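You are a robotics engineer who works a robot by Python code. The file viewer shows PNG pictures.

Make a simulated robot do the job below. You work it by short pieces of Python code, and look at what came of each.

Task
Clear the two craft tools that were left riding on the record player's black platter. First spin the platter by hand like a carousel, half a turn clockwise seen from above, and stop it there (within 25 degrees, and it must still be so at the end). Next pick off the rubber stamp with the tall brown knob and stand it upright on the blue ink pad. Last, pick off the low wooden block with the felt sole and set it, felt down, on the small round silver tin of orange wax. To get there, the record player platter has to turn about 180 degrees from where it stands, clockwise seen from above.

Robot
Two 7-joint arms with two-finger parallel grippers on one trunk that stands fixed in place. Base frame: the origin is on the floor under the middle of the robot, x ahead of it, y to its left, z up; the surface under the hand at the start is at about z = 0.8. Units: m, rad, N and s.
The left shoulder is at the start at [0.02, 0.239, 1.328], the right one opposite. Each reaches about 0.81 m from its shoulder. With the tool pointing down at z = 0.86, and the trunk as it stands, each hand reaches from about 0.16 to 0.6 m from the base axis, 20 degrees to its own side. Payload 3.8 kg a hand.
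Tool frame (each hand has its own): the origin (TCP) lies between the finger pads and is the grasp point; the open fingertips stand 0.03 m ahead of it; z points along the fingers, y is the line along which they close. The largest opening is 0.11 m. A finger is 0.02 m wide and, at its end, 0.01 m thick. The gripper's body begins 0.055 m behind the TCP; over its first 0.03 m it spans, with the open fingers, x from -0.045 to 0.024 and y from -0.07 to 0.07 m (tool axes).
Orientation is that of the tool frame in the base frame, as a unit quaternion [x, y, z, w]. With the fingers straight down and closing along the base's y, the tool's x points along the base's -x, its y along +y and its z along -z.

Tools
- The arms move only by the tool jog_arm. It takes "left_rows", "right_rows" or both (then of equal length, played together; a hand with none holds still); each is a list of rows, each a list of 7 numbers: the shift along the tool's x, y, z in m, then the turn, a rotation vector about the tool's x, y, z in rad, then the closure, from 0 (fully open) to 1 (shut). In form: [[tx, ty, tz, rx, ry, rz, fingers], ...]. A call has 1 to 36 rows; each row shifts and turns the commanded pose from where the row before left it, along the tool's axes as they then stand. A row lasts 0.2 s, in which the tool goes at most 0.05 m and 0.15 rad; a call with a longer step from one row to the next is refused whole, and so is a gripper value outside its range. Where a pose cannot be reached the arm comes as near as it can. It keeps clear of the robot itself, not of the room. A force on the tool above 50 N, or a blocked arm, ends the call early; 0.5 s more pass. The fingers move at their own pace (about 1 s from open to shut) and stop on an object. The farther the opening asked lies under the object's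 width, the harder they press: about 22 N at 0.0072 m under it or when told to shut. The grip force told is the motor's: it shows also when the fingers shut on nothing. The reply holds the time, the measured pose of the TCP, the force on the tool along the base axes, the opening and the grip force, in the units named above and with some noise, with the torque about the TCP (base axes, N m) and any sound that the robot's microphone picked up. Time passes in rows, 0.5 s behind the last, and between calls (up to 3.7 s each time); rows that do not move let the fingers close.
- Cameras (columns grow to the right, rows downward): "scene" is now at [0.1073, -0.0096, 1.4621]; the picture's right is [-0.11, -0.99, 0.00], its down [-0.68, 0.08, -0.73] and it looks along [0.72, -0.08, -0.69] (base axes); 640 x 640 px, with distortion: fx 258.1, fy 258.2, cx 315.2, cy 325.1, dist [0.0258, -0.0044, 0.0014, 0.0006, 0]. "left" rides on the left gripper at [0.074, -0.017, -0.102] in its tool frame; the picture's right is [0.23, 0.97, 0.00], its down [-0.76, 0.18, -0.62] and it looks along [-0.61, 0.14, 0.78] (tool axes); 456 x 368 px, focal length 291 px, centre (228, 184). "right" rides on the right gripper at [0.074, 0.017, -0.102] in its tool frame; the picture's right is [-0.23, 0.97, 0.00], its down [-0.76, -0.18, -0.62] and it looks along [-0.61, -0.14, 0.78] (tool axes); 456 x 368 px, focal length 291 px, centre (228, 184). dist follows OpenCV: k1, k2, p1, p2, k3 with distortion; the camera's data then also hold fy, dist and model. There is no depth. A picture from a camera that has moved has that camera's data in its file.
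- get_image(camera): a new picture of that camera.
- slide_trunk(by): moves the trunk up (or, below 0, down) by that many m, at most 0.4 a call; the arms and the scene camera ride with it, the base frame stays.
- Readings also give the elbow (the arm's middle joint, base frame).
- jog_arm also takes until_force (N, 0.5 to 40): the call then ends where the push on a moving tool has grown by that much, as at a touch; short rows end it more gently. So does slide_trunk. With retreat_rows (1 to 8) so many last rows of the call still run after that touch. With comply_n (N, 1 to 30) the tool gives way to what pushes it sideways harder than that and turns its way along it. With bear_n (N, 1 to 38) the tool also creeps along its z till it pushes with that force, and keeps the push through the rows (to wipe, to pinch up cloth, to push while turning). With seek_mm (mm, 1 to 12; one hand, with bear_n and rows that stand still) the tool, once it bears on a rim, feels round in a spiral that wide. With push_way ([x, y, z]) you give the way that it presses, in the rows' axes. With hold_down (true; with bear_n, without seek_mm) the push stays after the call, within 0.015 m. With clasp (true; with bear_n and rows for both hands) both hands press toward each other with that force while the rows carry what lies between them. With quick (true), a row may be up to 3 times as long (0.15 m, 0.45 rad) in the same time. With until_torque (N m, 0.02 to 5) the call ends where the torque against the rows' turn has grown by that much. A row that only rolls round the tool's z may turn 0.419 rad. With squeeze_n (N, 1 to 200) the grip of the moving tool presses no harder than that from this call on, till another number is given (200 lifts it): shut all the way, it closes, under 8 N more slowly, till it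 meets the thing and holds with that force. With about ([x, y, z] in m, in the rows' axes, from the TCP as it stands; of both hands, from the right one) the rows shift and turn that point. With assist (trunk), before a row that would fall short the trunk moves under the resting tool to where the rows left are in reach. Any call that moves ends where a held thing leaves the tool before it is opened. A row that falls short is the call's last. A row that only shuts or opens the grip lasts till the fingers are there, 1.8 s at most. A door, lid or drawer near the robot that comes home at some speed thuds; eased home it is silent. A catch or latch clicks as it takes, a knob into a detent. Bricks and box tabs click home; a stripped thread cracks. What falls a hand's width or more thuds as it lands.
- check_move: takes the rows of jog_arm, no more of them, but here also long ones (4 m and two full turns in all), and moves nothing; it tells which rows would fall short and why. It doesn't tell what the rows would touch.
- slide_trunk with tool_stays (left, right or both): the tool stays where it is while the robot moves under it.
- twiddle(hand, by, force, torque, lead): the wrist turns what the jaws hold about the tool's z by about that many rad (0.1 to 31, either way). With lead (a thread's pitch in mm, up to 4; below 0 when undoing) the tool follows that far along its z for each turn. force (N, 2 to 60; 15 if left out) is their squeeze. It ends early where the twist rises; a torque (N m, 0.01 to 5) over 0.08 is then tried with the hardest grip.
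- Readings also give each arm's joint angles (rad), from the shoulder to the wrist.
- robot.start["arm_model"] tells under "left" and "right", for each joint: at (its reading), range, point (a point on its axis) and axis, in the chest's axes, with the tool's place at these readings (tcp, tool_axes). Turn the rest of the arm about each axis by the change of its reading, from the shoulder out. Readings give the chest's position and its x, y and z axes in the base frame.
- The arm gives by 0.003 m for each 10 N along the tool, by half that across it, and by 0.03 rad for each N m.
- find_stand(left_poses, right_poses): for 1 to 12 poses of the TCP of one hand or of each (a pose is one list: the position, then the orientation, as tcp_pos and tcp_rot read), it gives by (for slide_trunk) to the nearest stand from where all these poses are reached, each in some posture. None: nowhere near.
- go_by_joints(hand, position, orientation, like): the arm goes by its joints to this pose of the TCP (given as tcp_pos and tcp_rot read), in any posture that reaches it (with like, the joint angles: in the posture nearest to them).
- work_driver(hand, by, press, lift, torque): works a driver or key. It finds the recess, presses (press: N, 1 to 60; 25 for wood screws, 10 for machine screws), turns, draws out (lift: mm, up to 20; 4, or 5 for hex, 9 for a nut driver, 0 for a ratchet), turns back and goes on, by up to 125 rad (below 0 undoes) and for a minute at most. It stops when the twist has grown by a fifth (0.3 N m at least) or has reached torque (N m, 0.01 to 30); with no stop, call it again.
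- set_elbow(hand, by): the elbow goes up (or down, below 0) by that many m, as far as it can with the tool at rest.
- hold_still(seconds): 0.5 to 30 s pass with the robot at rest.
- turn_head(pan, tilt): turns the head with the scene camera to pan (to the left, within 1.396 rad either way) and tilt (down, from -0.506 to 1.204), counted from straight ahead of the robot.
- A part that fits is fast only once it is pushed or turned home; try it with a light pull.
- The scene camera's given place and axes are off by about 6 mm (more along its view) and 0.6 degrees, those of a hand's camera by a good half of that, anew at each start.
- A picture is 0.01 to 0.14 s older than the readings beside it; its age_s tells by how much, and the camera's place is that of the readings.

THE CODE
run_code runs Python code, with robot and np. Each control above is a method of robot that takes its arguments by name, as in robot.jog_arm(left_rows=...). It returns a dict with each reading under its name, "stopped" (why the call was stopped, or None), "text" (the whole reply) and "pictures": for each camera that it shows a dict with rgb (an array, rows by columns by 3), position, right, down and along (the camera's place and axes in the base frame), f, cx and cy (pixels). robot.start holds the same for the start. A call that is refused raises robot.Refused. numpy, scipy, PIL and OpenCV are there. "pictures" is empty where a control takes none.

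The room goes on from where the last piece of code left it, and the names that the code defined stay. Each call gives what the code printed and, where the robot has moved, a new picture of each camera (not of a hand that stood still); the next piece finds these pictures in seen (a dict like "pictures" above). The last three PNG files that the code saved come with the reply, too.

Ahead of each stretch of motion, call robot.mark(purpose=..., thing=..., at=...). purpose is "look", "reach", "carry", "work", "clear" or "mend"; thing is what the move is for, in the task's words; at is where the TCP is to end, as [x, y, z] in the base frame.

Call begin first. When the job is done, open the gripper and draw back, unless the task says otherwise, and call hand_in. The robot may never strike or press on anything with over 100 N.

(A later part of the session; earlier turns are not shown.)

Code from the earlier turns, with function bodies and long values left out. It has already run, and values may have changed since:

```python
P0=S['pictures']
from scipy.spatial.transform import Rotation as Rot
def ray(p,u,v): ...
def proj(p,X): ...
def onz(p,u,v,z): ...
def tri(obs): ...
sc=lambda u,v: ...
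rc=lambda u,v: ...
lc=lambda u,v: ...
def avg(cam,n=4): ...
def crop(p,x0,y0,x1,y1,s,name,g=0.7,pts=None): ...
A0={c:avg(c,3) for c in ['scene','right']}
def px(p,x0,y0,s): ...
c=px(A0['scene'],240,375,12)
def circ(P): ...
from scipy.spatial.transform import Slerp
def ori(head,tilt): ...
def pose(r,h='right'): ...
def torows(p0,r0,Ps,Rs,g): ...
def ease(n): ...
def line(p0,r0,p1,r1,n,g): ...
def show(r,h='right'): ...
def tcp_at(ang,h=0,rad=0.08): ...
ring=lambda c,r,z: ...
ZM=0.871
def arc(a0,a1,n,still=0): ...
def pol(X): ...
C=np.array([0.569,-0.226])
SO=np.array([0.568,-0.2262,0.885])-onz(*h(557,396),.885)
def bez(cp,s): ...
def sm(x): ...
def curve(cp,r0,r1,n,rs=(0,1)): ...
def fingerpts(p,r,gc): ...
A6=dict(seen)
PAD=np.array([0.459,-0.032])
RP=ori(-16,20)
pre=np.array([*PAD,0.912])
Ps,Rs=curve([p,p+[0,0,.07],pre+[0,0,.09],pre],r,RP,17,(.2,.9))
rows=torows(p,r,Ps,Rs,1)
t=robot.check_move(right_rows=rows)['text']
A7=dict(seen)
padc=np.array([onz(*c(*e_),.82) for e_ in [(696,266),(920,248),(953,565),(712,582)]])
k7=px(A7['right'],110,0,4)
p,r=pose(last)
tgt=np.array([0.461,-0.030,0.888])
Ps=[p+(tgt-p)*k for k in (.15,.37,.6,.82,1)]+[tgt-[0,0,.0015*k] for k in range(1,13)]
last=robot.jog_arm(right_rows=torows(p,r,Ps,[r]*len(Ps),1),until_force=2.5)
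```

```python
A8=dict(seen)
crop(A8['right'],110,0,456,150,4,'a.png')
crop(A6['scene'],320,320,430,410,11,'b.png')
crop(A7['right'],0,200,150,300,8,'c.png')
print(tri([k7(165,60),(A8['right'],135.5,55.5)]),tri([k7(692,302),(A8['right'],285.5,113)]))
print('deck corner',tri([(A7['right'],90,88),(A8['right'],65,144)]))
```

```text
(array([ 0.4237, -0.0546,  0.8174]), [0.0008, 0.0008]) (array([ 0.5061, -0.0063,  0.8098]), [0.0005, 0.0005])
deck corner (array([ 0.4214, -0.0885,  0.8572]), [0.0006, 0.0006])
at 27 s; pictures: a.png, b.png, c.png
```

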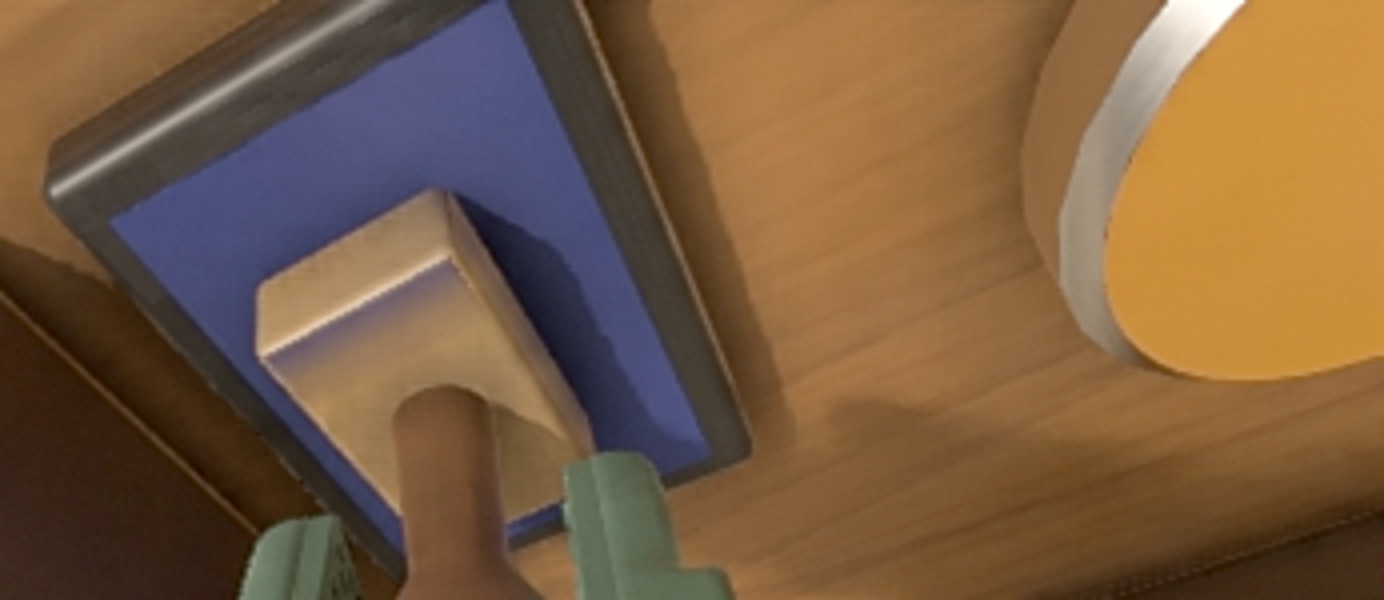

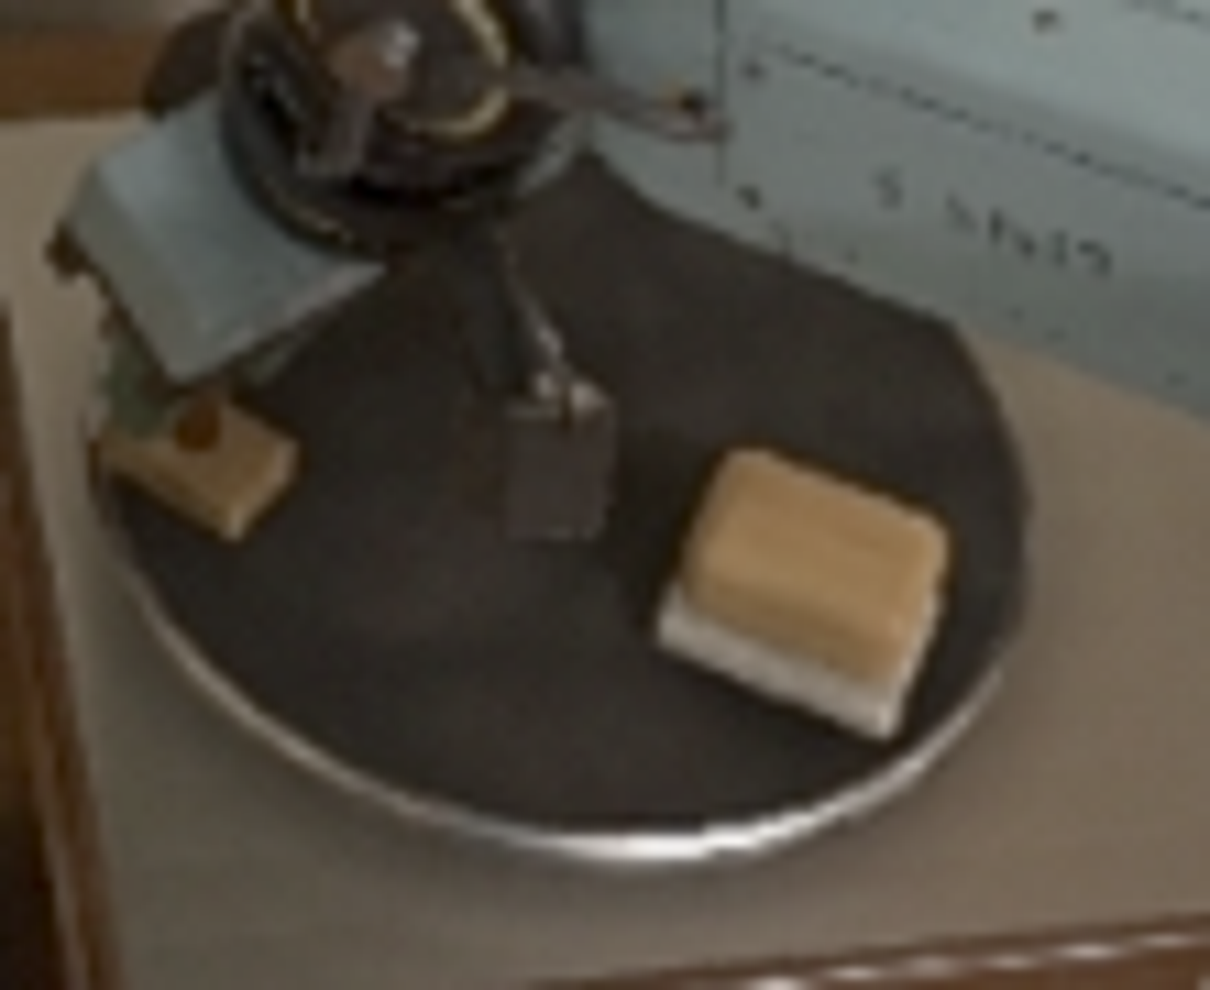

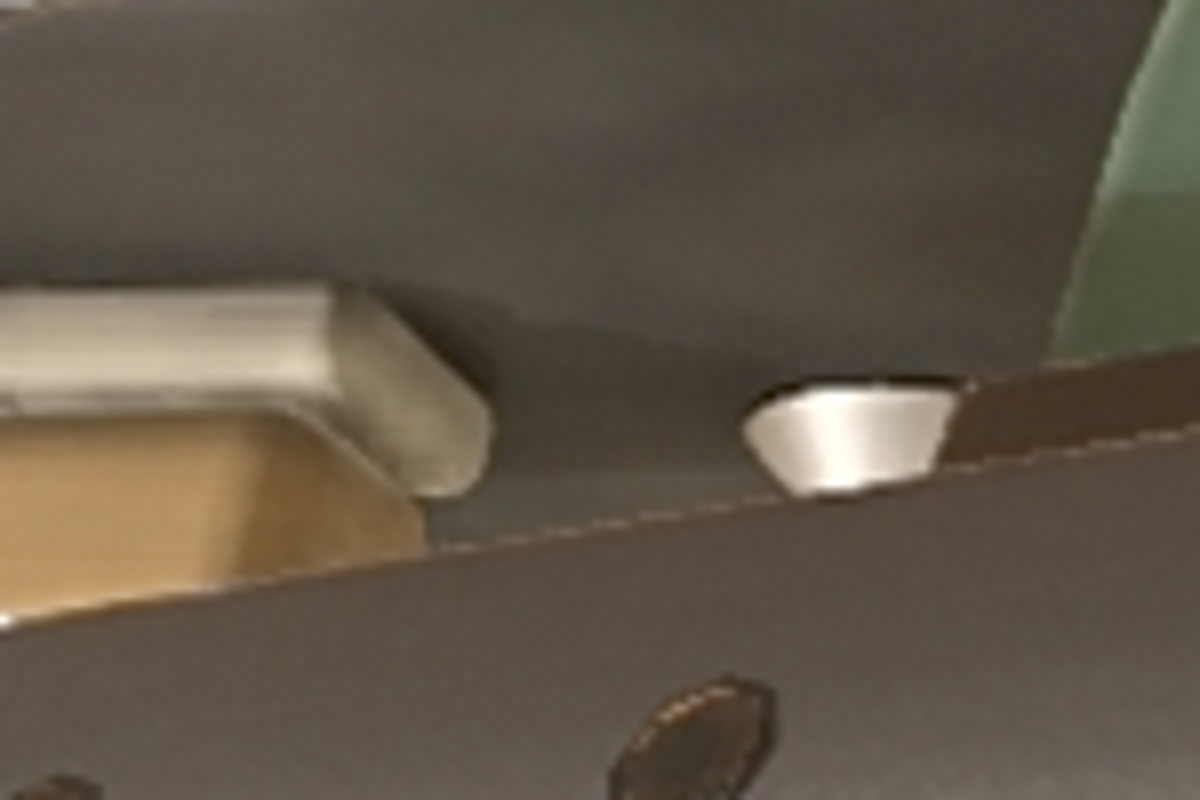

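```python
p,r=pose(last)
RB=ori(-37,20); BC=np.array([0.501,-0.270,0.893]); BG=BC-RB.apply([0,0,.019]); pre=BG-RB.apply([0,0,.06])
up=p+[-.004,0,.058]
P1=[p+(up-p)*k for k in (.08,.28,.6,1)]
n=13; s=np.sin(np.arange(1,n+1)/n*np.pi/2)**1.15
cp=[up,up+[0,0,.065],pre+[0,.06,.035],pre]
sl=Slerp([0,1],Rot.concatenate([r,RB]))
P2=[bez(cp,k) for k in s]; R2=[sl(k) for k in ease(n)]
G2=.56+(.2-.56)*sm((np.arange(1,n+1)-1)/9)
rel=[[0,0,0,0,0,0,.56]]+torows(p,r,P1,[r]*4,.56)
go=torows(up,r,P2,R2,G2)
print(np.array(P2), np.linalg.norm(np.array(go)[:,:3],axis=1))
t=robot.check_move(right_rows=rel+go)['text'];print(t)
if t.startswith('every'):
    robot.mark(purpose='clear',thing='rubber stamp',at=up.tolist())
    last=robot.jog_arm(right_rows=rel); show(last)
    if not last['stopped']:
        robot.mark(purpose='reach',thing='wooden block with the felt sole',at=BG.tolist())
        last=robot.jog_arm(right_rows=go); show(last)
```

```text
[[ 0.4592 -0.0347  0.9474]
 [ 0.4608 -0.0474  0.9628]
 [ 0.4633 -0.0686  0.9749]
 [ 0.4665 -0.096   0.9831]
 [ 0.4698 -0.1263  0.9875]
 [ 0.4729 -0.1565  0.9885]
 [ 0.4754 -0.1841  0.9868]
 [ 0.4773 -0.2073  0.9832]
 [ 0.4785 -0.2256  0.9788]
 [ 0.4791 -0.2388  0.9744]
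 [ 0.4794 -0.2474  0.9706]
 [ 0.4794 -0.2522  0.9681]
 [ 0.4794 -0.2537  0.9672]] [0.0162 0.02   0.0246 0.0287 0.0308 0.0304 0.0278 0.0236 0.0188 0.0139
 0.0094 0.0054 0.0018]
every row is in reach
stop None t 28.4 {'right_tcp_pos': [0.4575, -0.0328, 0.9303], 'right_tcp_rot': [0.134, 0.975, -0.024, 0.174], 'right_wrist_force': [-0.8, 0.7, -0.2], 'right_torque': [0.05, 0.0, 0.04], 'right_gripper_width': 0.0485, 'right_gripper_force': 0.0, 'right_joint angles': [0.942, 0.248, -1.438, 1.531, -2.527, 1.503, -1.585], 'right_elbow': [0.279, -0.2958, 1.1413], "right joints allow a turn about the tool's z of": [4.887, -1.92]} [-0.0014, -0.0015, 1.326]
stop None t 31.3 {'right_tcp_pos': [0.4779, -0.255, 0.9652], 'right_tcp_rot': [0.313, 0.934, -0.053, 0.164], 'right_wrist_force': [-0.1, -0.8, 0.9], 'right_torque': [0.0, 0.02, -0.01], 'right_gripper_width': 0.0891, 'right_gripper_force': 0.1, 'right_joint angles': [0.916, 0.745, -1.257, 1.733, -2.403, 1.501, -1.539], 'right_elbow': [0.2279, -0.436, 1.1788], "right joints allow a turn about the tool's z of": [4.887, -1.571]} [-0.0013, -0.0014, 1.3266]
at 31 s; pictures: scene, right
```

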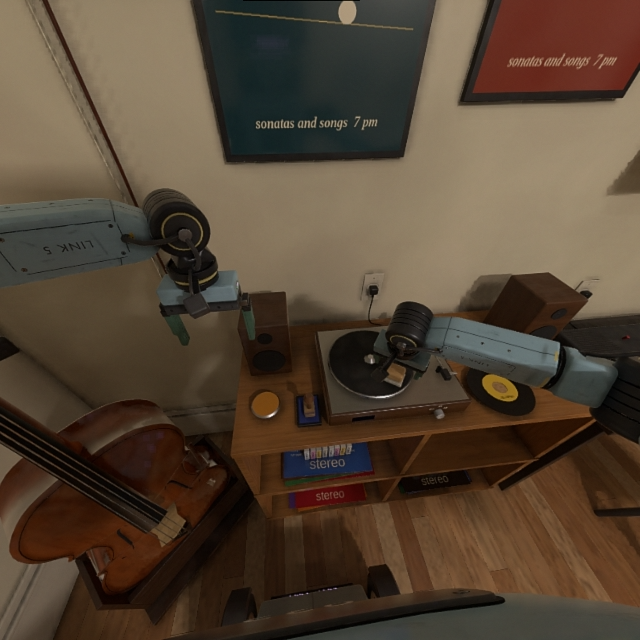

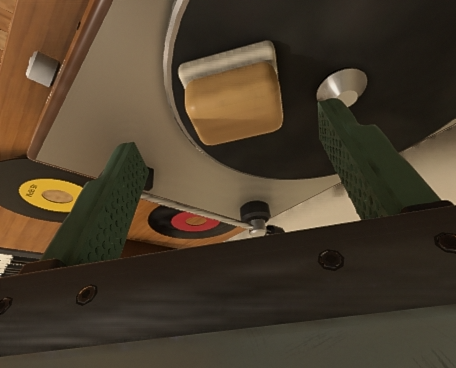

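```python
A9=dict(seen)
def box(cxy,ang,L,W,zs):
    u=np.array([np.cos(np.radians(ang)),np.sin(np.radians(ang))]);v=np.array([-u[1],u[0]]);o=[]
    for z in zs:
        for t in np.linspace(-.5,.5,9):
            for sg in(-.5,.5): o+= [[*(cxy+u*L*t+v*W*sg),z],[*(cxy+u*L*sg+v*W*t),z]]
    return np.array(o)
crop(A9['right'],150,20,330,170,7,'a.png',pts=np.vstack([box(BC[:2],53,.06,.044,[.871]),box(BC[:2],53,.055,.038,[.903])]))
crop(A9['scene'],240,375,340,440,12,'b.png')
```

```text
at 31 s; pictures: a.png, b.png
```

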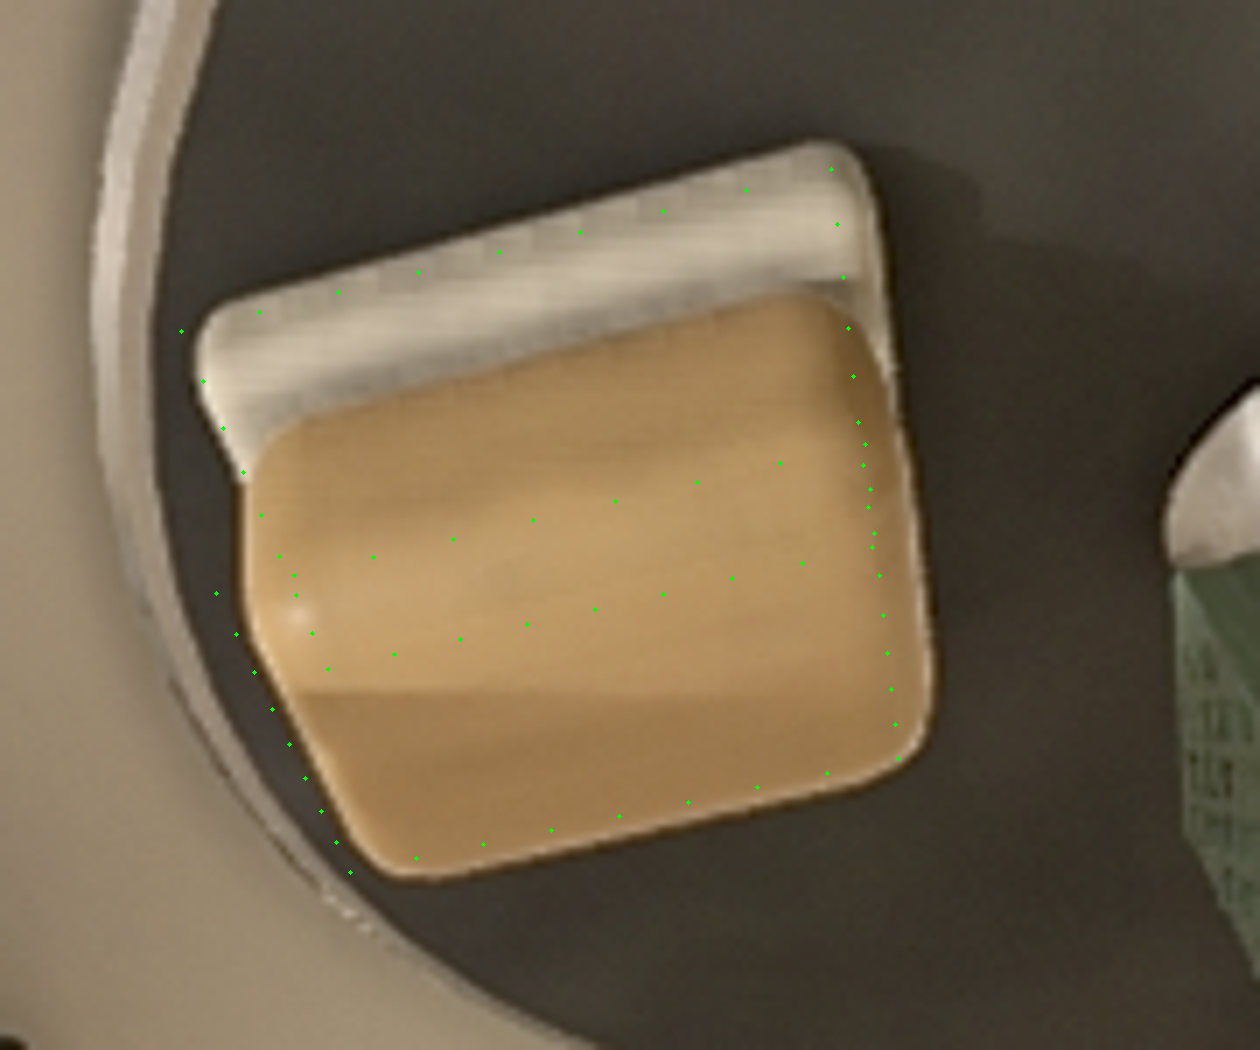

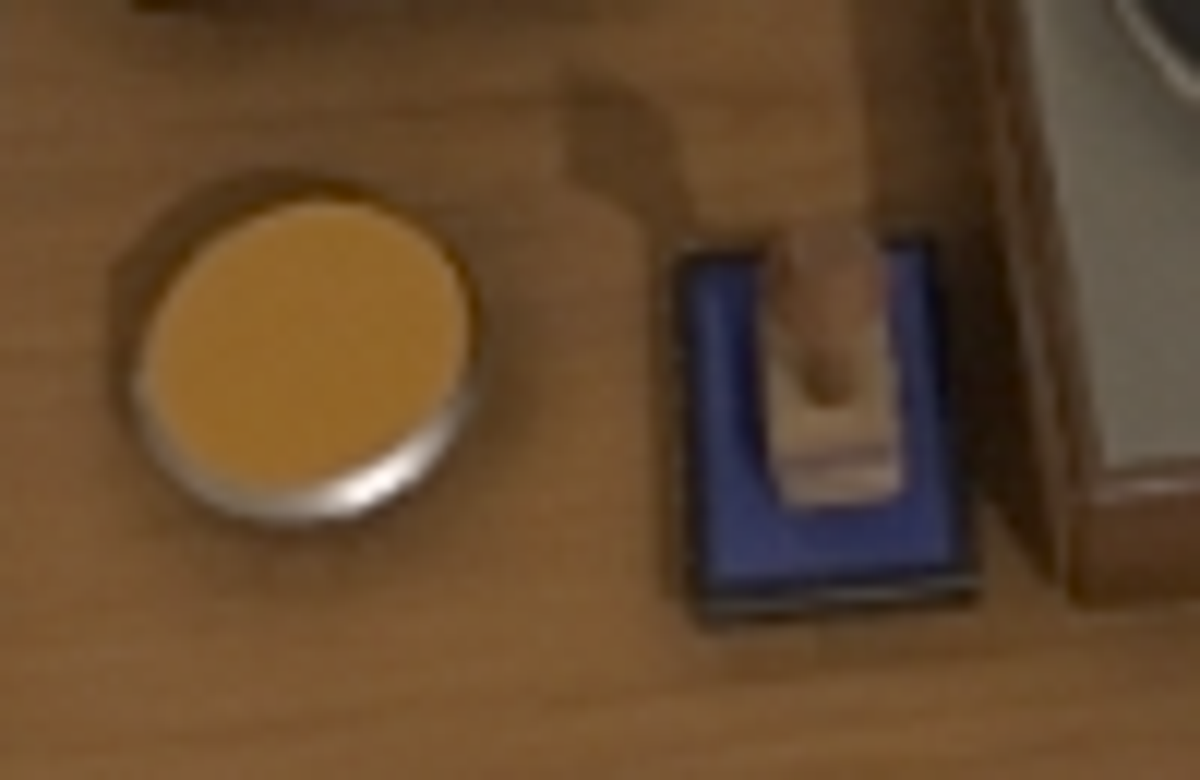

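```python
BC=np.array([0.501,-0.2668,0.895]); BG=BC-RB.apply([0,0,.02]); print(BG)
p,r=pose(last)
robot.mark(purpose='reach',thing='wooden block with the felt sole',at=BG.tolist())
last=robot.jog_arm(right_rows=line(p,r,BG,RB,7,np.linspace(.2,.3,7))+[[0,0,0,0,0,0,1]],squeeze_n=15)
show(last)
```

```text
[ 0.4955 -0.2627  0.9138]
stop None t 33.9 {'right_tcp_pos': [0.4959, -0.2611, 0.9136], 'right_tcp_rot': [0.313, 0.934, -0.055, 0.163], 'right_wrist_force': [0.1, -0.1, -0.4], 'right_torque': [0.02, -0.02, 0.02], 'right_gripper_width': 0.0559, 'right_gripper_force': 10.3, 'right_joint angles': [0.88, 0.682, -1.292, 1.545, -2.445, 1.367, -1.588], 'right_elbow': [0.2313, -0.4198, 1.1582], "right joints allow a turn about the tool's z of": [4.887, -1.571]} [-0.0013, -0.0014, 1.3266]
at 34 s; pictures: scene, right
```

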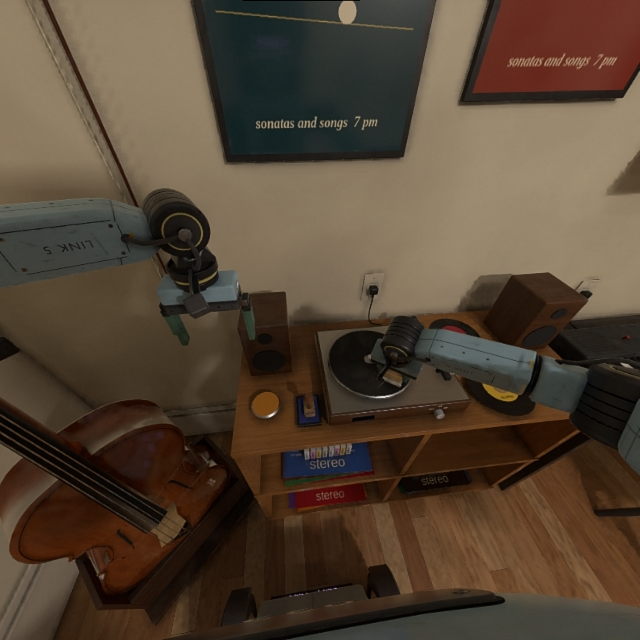

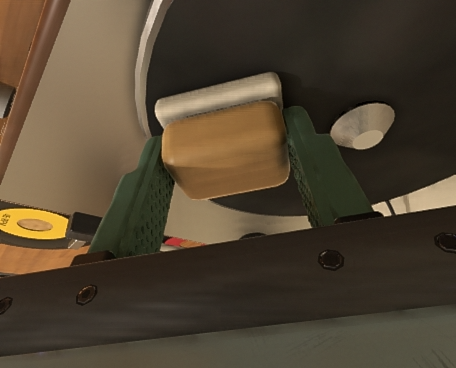

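```python
A10=dict(seen)
k8=px(A8['right'],110,0,4)
e7=[(1046,3),(1033,70),(1037,135),(1070,190),(1130,220),(1200,222),(1290,198),(1380,150)]
e8=[(1245,3),(1180,75),(1130,160),(1105,250),(1115,320),(1170,370),(1260,381),(1380,356)]
eS=[(320,203),(420,228),(468,320),(420,425),(280,492),(180,450),(147,370),(200,255)]
for z in (.818,.822,.826,.83): print(z,circ([onz(*k7(*q),z) for q in e7])[0],circ([onz(*k8(*q),z) for q in e8])[0],circ([onz(*c(*q),z) for q in eS])[0])
p,r=pose(last); RT=ori(15,20)
TIN=np.array([0.486,0.084]); offb=Rot.from_euler('z',15,degrees=True).apply([0.0072,0,0])[:2]
pre=np.array([*(TIN-offb),0.895]); n=22
Ps,Rs=curve([p,p+[0,0,.095],pre+[0,0,.15],pre],r,RT,n,(.15,.85)); rows=torows(p,r,Ps,Rs,1)
print(np.array(Ps),np.linalg.norm(np.array(rows)[:,:3],axis=1).max())
print(robot.check_move(right_rows=rows)['text'])
pl,rl=pose(last,'left'); LT=np.array([0.43,0.29,1.16])
lrows=line(pl,rl,LT,rl,12,0)+[[0]*7]*(n-12)
print(robot.check_move(right_rows=rows,left_rows=lrows)['text'])
print([onz(P0['scene'],0,412,z) for z in (.6,.8,1.0)])
```

```text
0.818 [0.4945 0.0874 0.0373] [0.4953 0.0882 0.0375] [0.4914 0.0865 0.0361]
0.822 [0.4913 0.0855 0.0364] [0.4912 0.0859 0.0363] [0.489  0.0859 0.0359]
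0.826 [0.4881 0.0836 0.0355] [0.487  0.0836 0.0352] [0.4866 0.0853 0.0357]
0.83 [0.4848 0.0818 0.0346] [0.4829 0.0812 0.034 ] [0.4843 0.0848 0.0355]
[[ 0.4959 -0.2611  0.9153]
 [ 0.4959 -0.2606  0.9201]
 [ 0.4958 -0.2585  0.9276]
 [ 0.4955 -0.2537  0.937 ]
 [ 0.4951 -0.2449  0.9477]
 [ 0.4944 -0.231   0.959 ]
 [ 0.4935 -0.2115  0.97  ]
 [ 0.4922 -0.1867  0.9799]
 [ 0.4908 -0.1572  0.988 ]
 [ 0.4892 -0.1243  0.9936]
 [ 0.4875 -0.0895  0.9962]
 [ 0.4858 -0.0547  0.9953]
 [ 0.4841 -0.0217  0.991 ]
 [ 0.4827  0.0078  0.9832]
 [ 0.4815  0.0326  0.9724]
 [ 0.4805  0.052   0.9593]
 [ 0.4798  0.0659  0.9448]
 [ 0.4794  0.0748  0.9301]
 [ 0.4792  0.0796  0.9164]
 [ 0.4791  0.0816  0.9052]
 [ 0.479   0.0821  0.8977]
 [ 0.479   0.0821  0.895 ]] 0.03492758435113394
right hand would fall short: row 17, 18, 19 (row 17: the arm would meet the other arm; short by 0.015 m and 0.035 rad; another posture of the arm reaches the last pose; with assist the robot looks for a place from which the rows are in reach)
every row is in reach
[array([0.6967, 1.042 , 0.6   ]), array([0.56  , 0.7981, 0.8   ]), array([0.4233, 0.5541, 1.    ])]
at 34 s; pictures: scene
```

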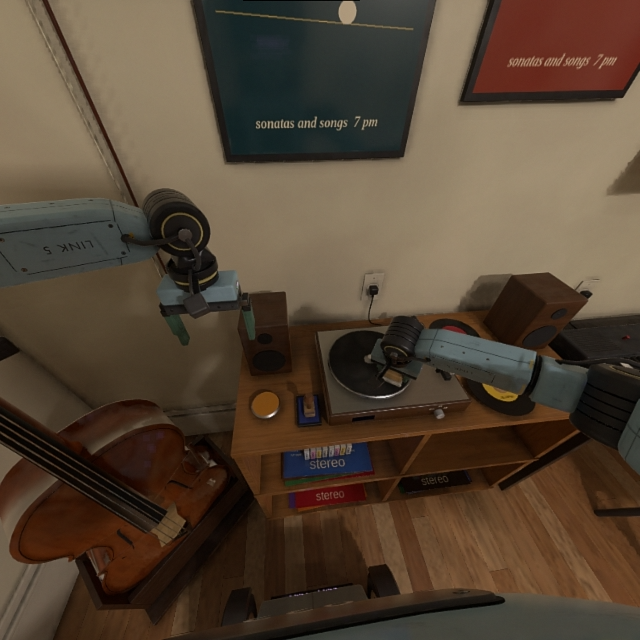

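```python
TIN=np.array([0.488,0.0845]); pre=np.array([*(TIN-offb),0.888])
Ps,Rs=curve([p,p+[0,0,.095],pre+[0,0,.15],pre],r,RT,n,(.15,.85)); rows=torows(p,r,Ps,Rs,1)
LT=np.array([0.46,0.25,1.15])
lrows=line(pl,rl,LT,rl,12,0)+[[0]*7]*(n-12)
t=robot.check_move(right_rows=rows,left_rows=lrows)['text'];print(t)
if t.startswith('every'):
    robot.mark(purpose='carry',thing='wooden block with the felt sole',at=[*pre[:2],0.867])
    last=robot.jog_arm(right_rows=rows,left_rows=lrows); show(last); show(last,'left')
```

```text
every row is in reach
stop None t 38.7 {'right_tcp_pos': [0.4823, 0.0837, 0.8865], 'right_tcp_rot': [-0.13, 0.976, 0.021, 0.172], 'right_wrist_force': [0.3, -0.7, -0.9], 'right_torque': [0.03, 0.03, 0.02], 'right_gripper_width': 0.0558, 'right_gripper_force': 12.9, 'right_joint angles': [0.969, -0.068, -1.536, 1.047, -2.438, 1.145, -2.138], 'right_elbow': [0.2832, -0.1916, 1.1492], "right joints allow a turn about the tool's z of": [5.411, -1.047]} [-0.0013, -0.0014, 1.3261]
stop None t 38.7 {'left_tcp_pos': [0.4611, 0.2484, 1.1499], 'left_tcp_rot': [0.0, 1.0, -0.002, -0.001], 'left_wrist_force': [0.1, -0.5, -0.1], 'left_torque': [0.01, -0.03, 0.0], 'left_gripper_width': 0.1103, 'left_gripper_force': 0.1, 'left_joint angles': [1.667, 0.859, -1.662, 1.758, -1.51, 1.541, -2.244], 'left_elbow': [0.2546, 0.4636, 1.3445], "left joints allow a turn about the tool's z of": [0.698, -5.236]} [-0.0013, -0.0014, 1.3261]
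at 39 s; pictures: scene, right, left
```

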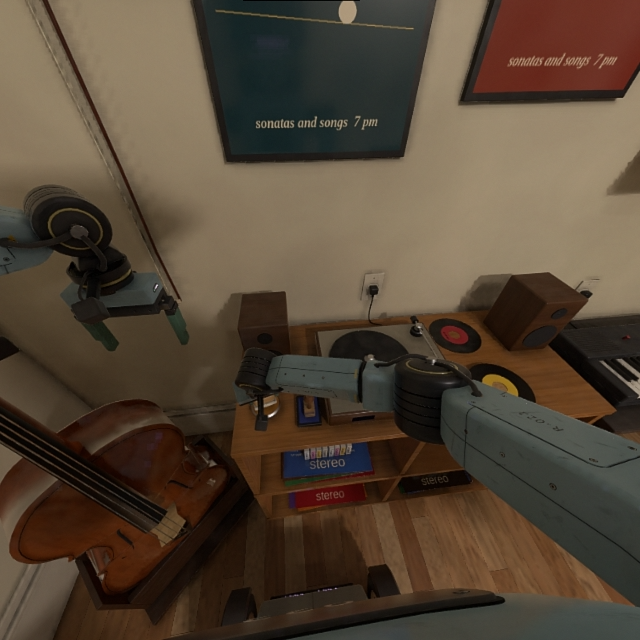

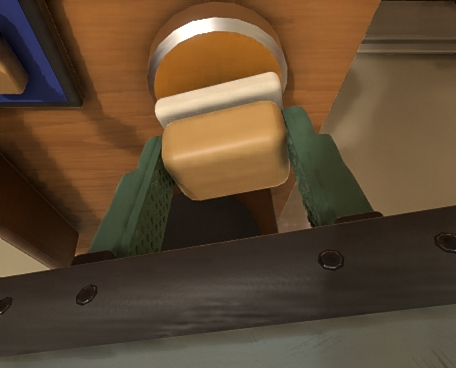

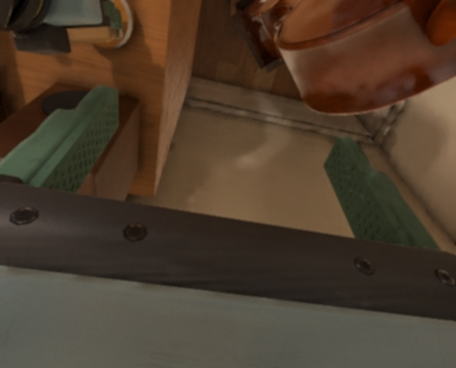

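```python
A11=dict(seen)
p,r=pose(last)
crop(A11['right'],120,0,330,210,5,'a.png',pts=np.vstack([ring(TIN,.0357,.825)[::2],box(p[:2]+offb,105,.06,.044,[p[2]-.0426])]))
```

```text
at 39 s; pictures: a.png
```

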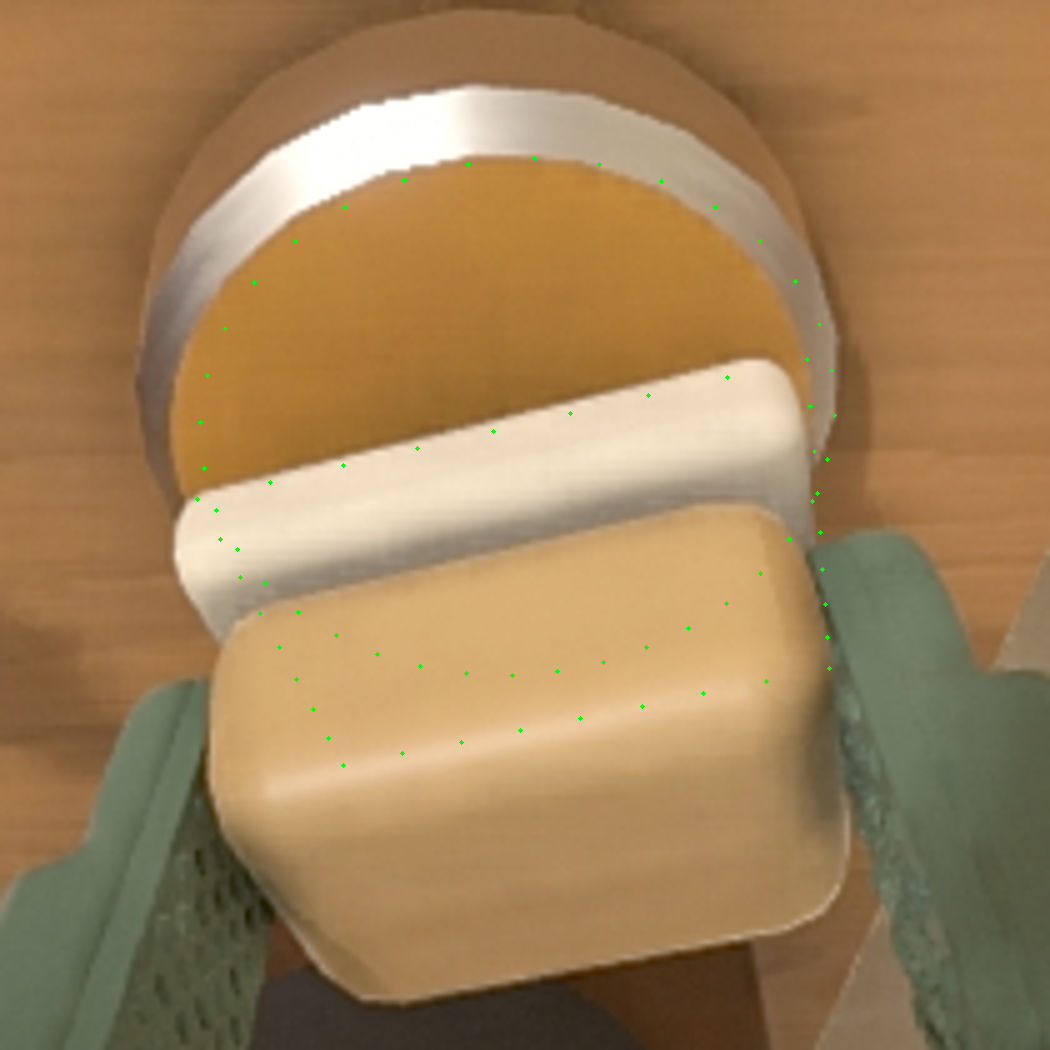

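```python
tgt=np.array([*(TIN-offb+[0.0003,-0.001]),0.874])
Ps=[p+(tgt-p)*k for k in (.3,.67,1)]+[tgt-[0,0,.0015*k] for k in range(1,13)]
last=robot.jog_arm(right_rows=torows(p,r,Ps,[r]*len(Ps),1),until_force=2.5); show(last)
```

```text
stop stopped in row 11 (right hand): the force on the tool changed by as much as was asked; the commanded pose now lies on the row's line, as far along as the tool got t 41.4 {'right_tcp_pos': [0.4806, 0.0816, 0.8665], 'right_tcp_rot': [-0.13, 0.976, 0.021, 0.172], 'right_wrist_force': [0.0, 1.4, 1.2], 'right_torque': [-0.01, -0.01, 0.01], 'right_gripper_width': 0.0558, 'right_gripper_force': 13.3, 'right_joint angles': [0.944, -0.082, -1.553, 0.99, -2.447, 1.093, -2.147], 'right_elbow': [0.2805, -0.1826, 1.1438], "right joints allow a turn about the tool's z of": [5.411, -1.047]} [-0.0015, -0.0014, 1.3261]
at 41 s; pictures: scene, right
```

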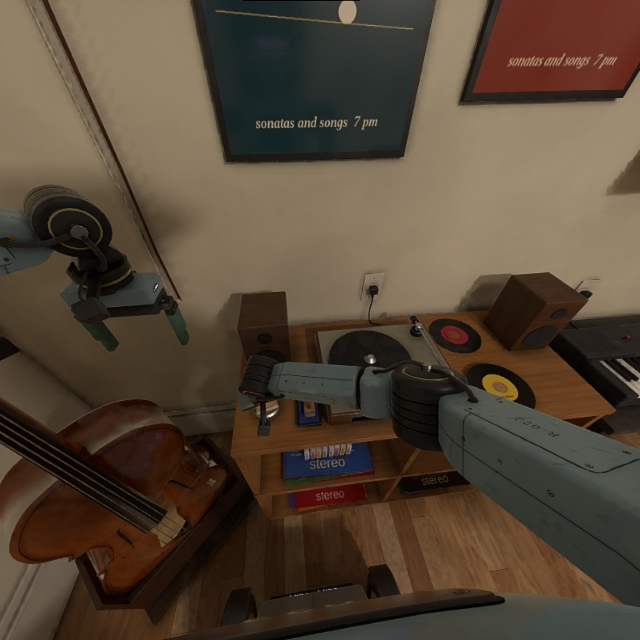

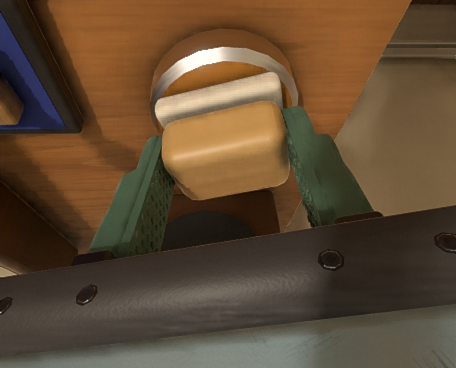

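```python
p,r=pose(last); END=np.array([0.44,0.0,1.05]); n=13
Ps,Rs=curve([p,p+[-.01,0,.11],END+[.01,.04,-.03],END],r,ori(5,5),n,(.3,1))
G=.25*(1-sm((np.arange(1,n+1)-4)/6))
rows=[[0,0,0,0,0,0,.25]]+torows(p,r,Ps,Rs,G)
t=robot.check_move(right_rows=rows)['text'];print(t)
if t.startswith('every'):
    robot.mark(purpose='clear',thing='wooden block with the felt sole',at=END.tolist())
    last=robot.jog_arm(right_rows=rows); show(last)
    F={c_:avg(c_,4) for c_ in ['scene','right']}
    crop(F['scene'],220,270,580,450,4,'a.png'); crop(A0['scene'],220,270,580,450,4,'b.png'); crop(F['right'],0,0,456,260,3,'c.png')
```

```text
every row is in reach
stop None t 44.8 {'right_tcp_pos': [0.4389, -0.0013, 1.0486], 'right_tcp_rot': [-0.041, 0.998, 0.001, 0.045], 'right_wrist_force': [0.2, 0.9, 0.6], 'right_torque': [0.03, 0.01, 0.0], 'right_gripper_width': 0.108, 'right_gripper_force': 0.0, 'right_joint angles': [1.157, 0.218, -1.325, 1.6, -2.061, 1.689, -1.934], 'right_elbow': [0.3171, -0.2822, 1.2033], "right joints allow a turn about the tool's z of": [5.236, -1.047]} [-0.0013, -0.0015, 1.3262]
at 45 s; pictures: scene, right, a.png, b.png, c.png
```

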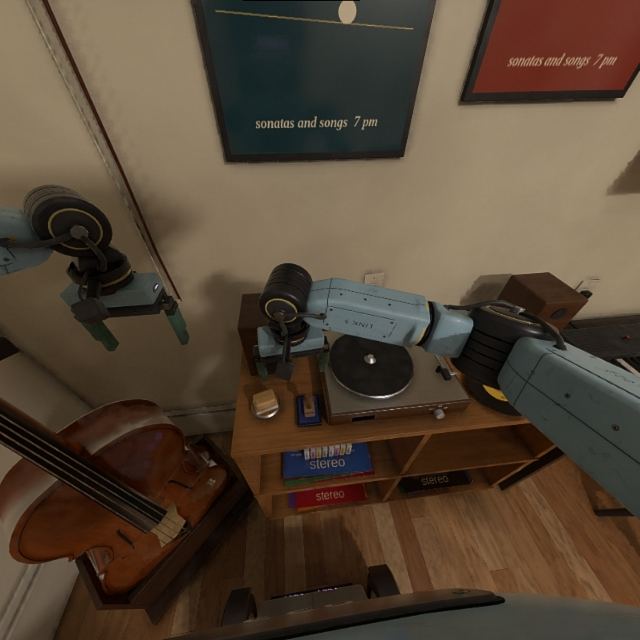

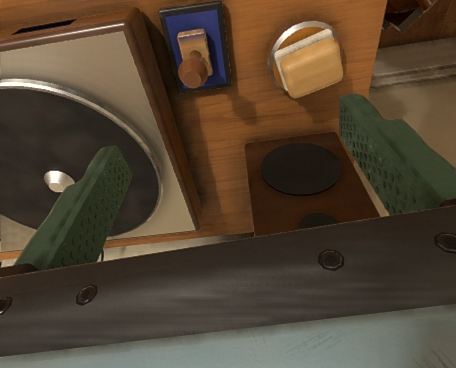

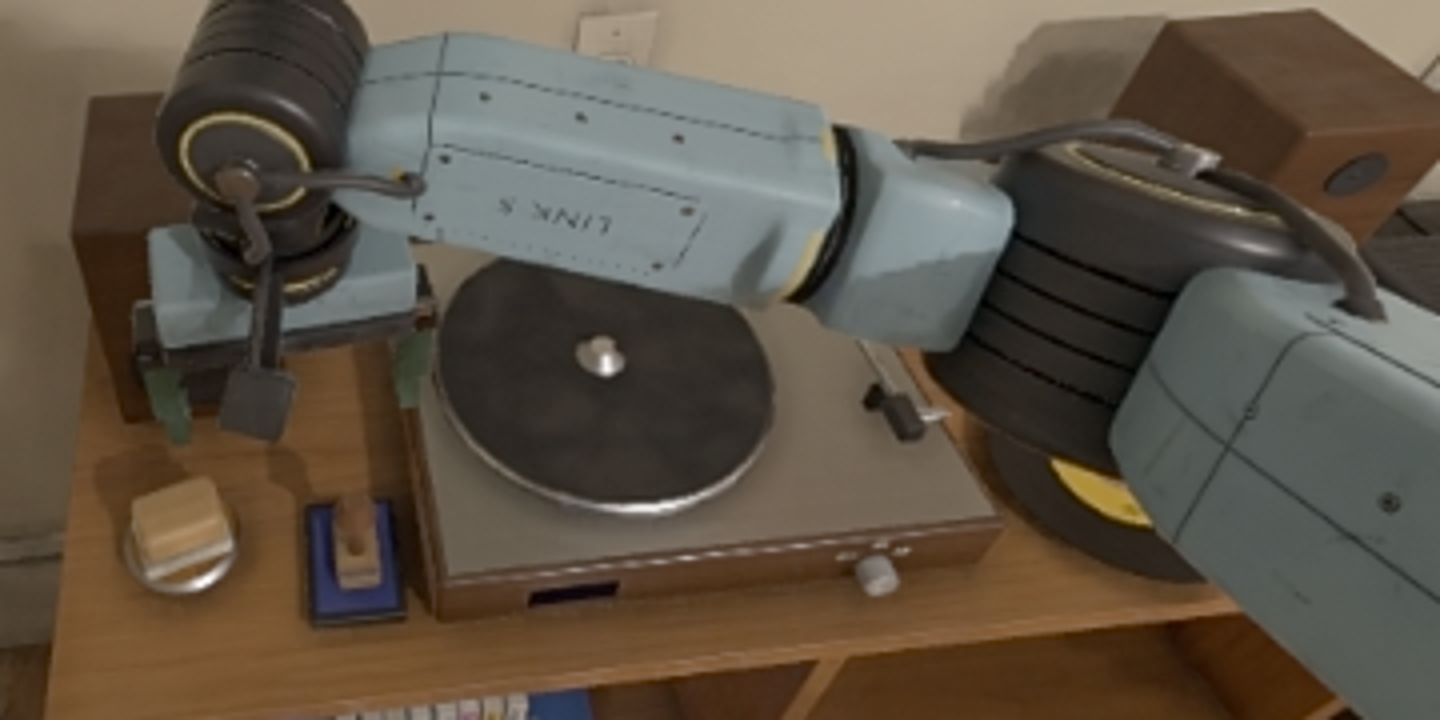

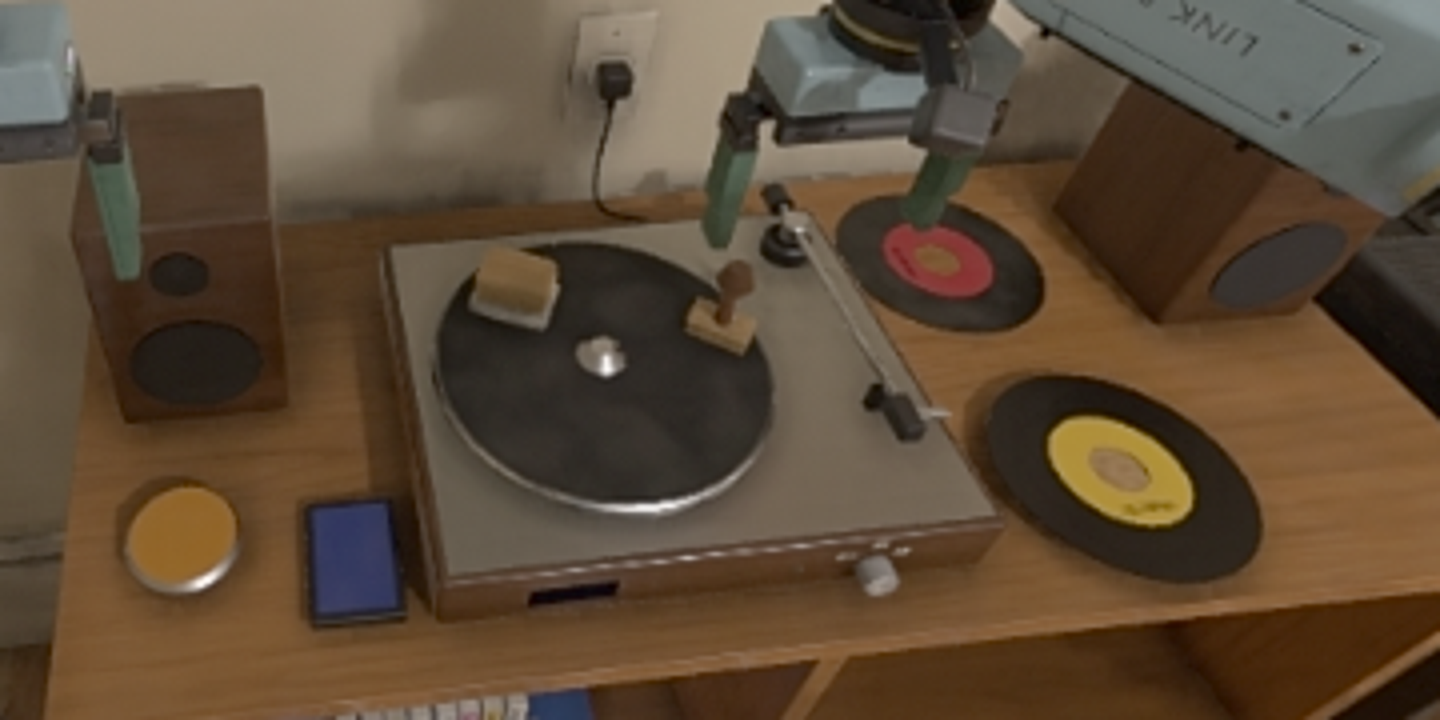

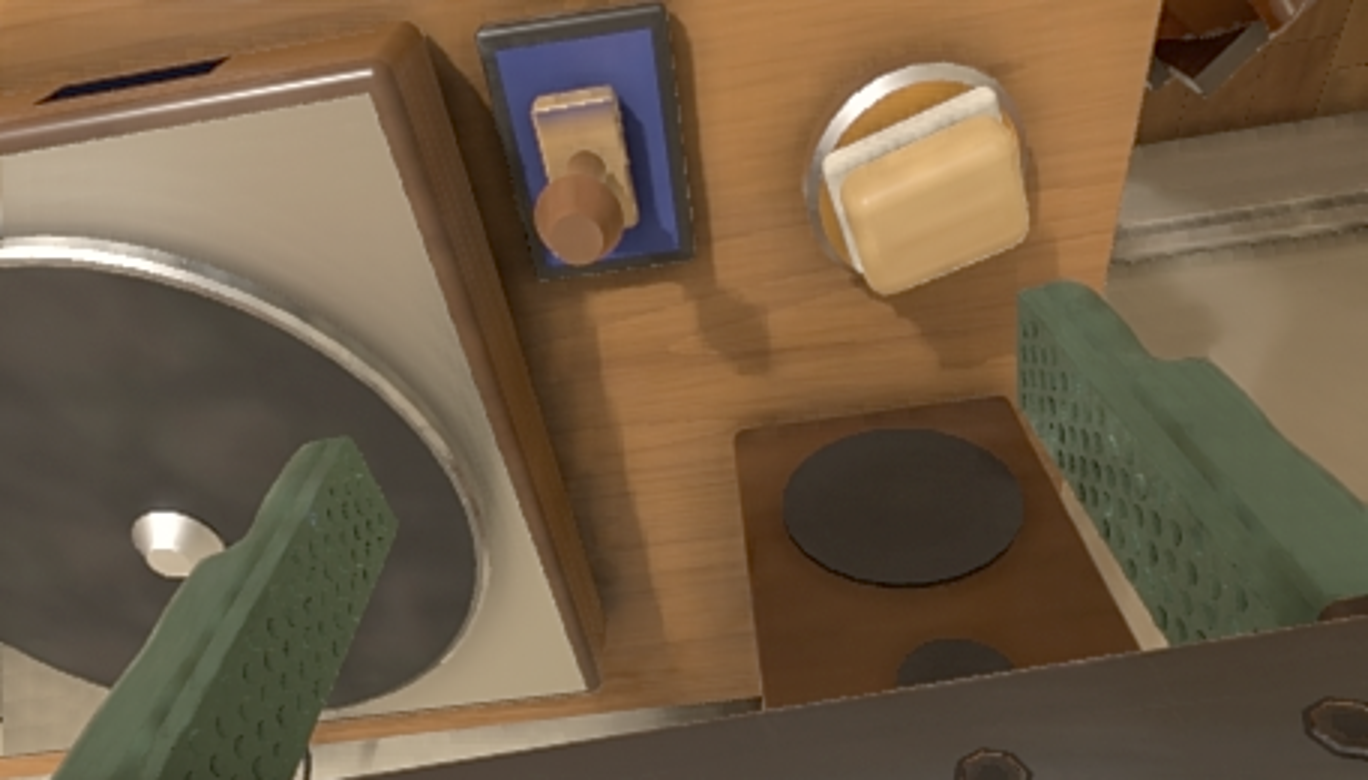

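```python
from scipy.ndimage import map_coordinates,gaussian_filter
def polar(p,cc,lim):
    rr,tt=np.meshgrid(np.arange(.03,.112,.002),np.radians(np.arange(360)),indexing='ij')
    X=np.stack([cc[0]+rr*np.cos(tt),cc[1]+rr*np.sin(tt),ZM+0*rr],-1).reshape(-1,3)
    uv=proj(p,X); I=np.stack([map_coordinates(p['rgb'][...,k].astype(float),[uv[:,1],uv[:,0]],order=1,cval=255) for k in range(3)],-1).reshape(*rr.shape,3)
    L=I.mean(-1); m=(L<np.median(L)*lim)&(I[...,1]-I[...,0]<3)
    m=gaussian_filter(m.astype(float),(2,4),mode=['nearest','wrap'])>.97
    gf=lambda x,s:gaussian_filter(x*m,s,mode=['nearest','wrap'])/(gaussian_filter(m*1.,s,mode=['nearest','wrap'])+1e-6)
    L=np.log(L+1); return (gf(L,(1,2))-gf(L,(7,14)))*m,m
for cam,cc in (('scene',C-SO[:2]),('right',C)):
    a0,m0=polar(A0[cam],cc,1.4);a1,m1=polar(F[cam],cc,1.4);sc_=[]
    for k in range(360):
        x=np.roll(a0,-k,1);m=np.roll(m0,-k,1)&m1
        sc_.append(np.corrcoef(x[m],a1[m])[0,1])
    print(cam,'clockwise',int(np.argmax(sc_)),round(max(sc_),2),np.round(sc_[::20],2))
```

```text
scene clockwise 188 0.75 [-0.04 -0.03  0.13  0.04 -0.1   0.04 -0.04  0.02 -0.1   0.44  0.18 -0.
 -0.11  0.   -0.15 -0.13  0.15  0.16]
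right clockwise 189 0.56 [ 0.13 -0.26 -0.04  0.27  0.11 -0.09  0.03  0.07 -0.14  0.31  0.22 -0.04
  0.14 -0.04 -0.06  0.02  0.24  0.  ]
at 45 s; pictures: none, as the robot has not moved
```

Request:
hand_in()

```text
Handed in.
```

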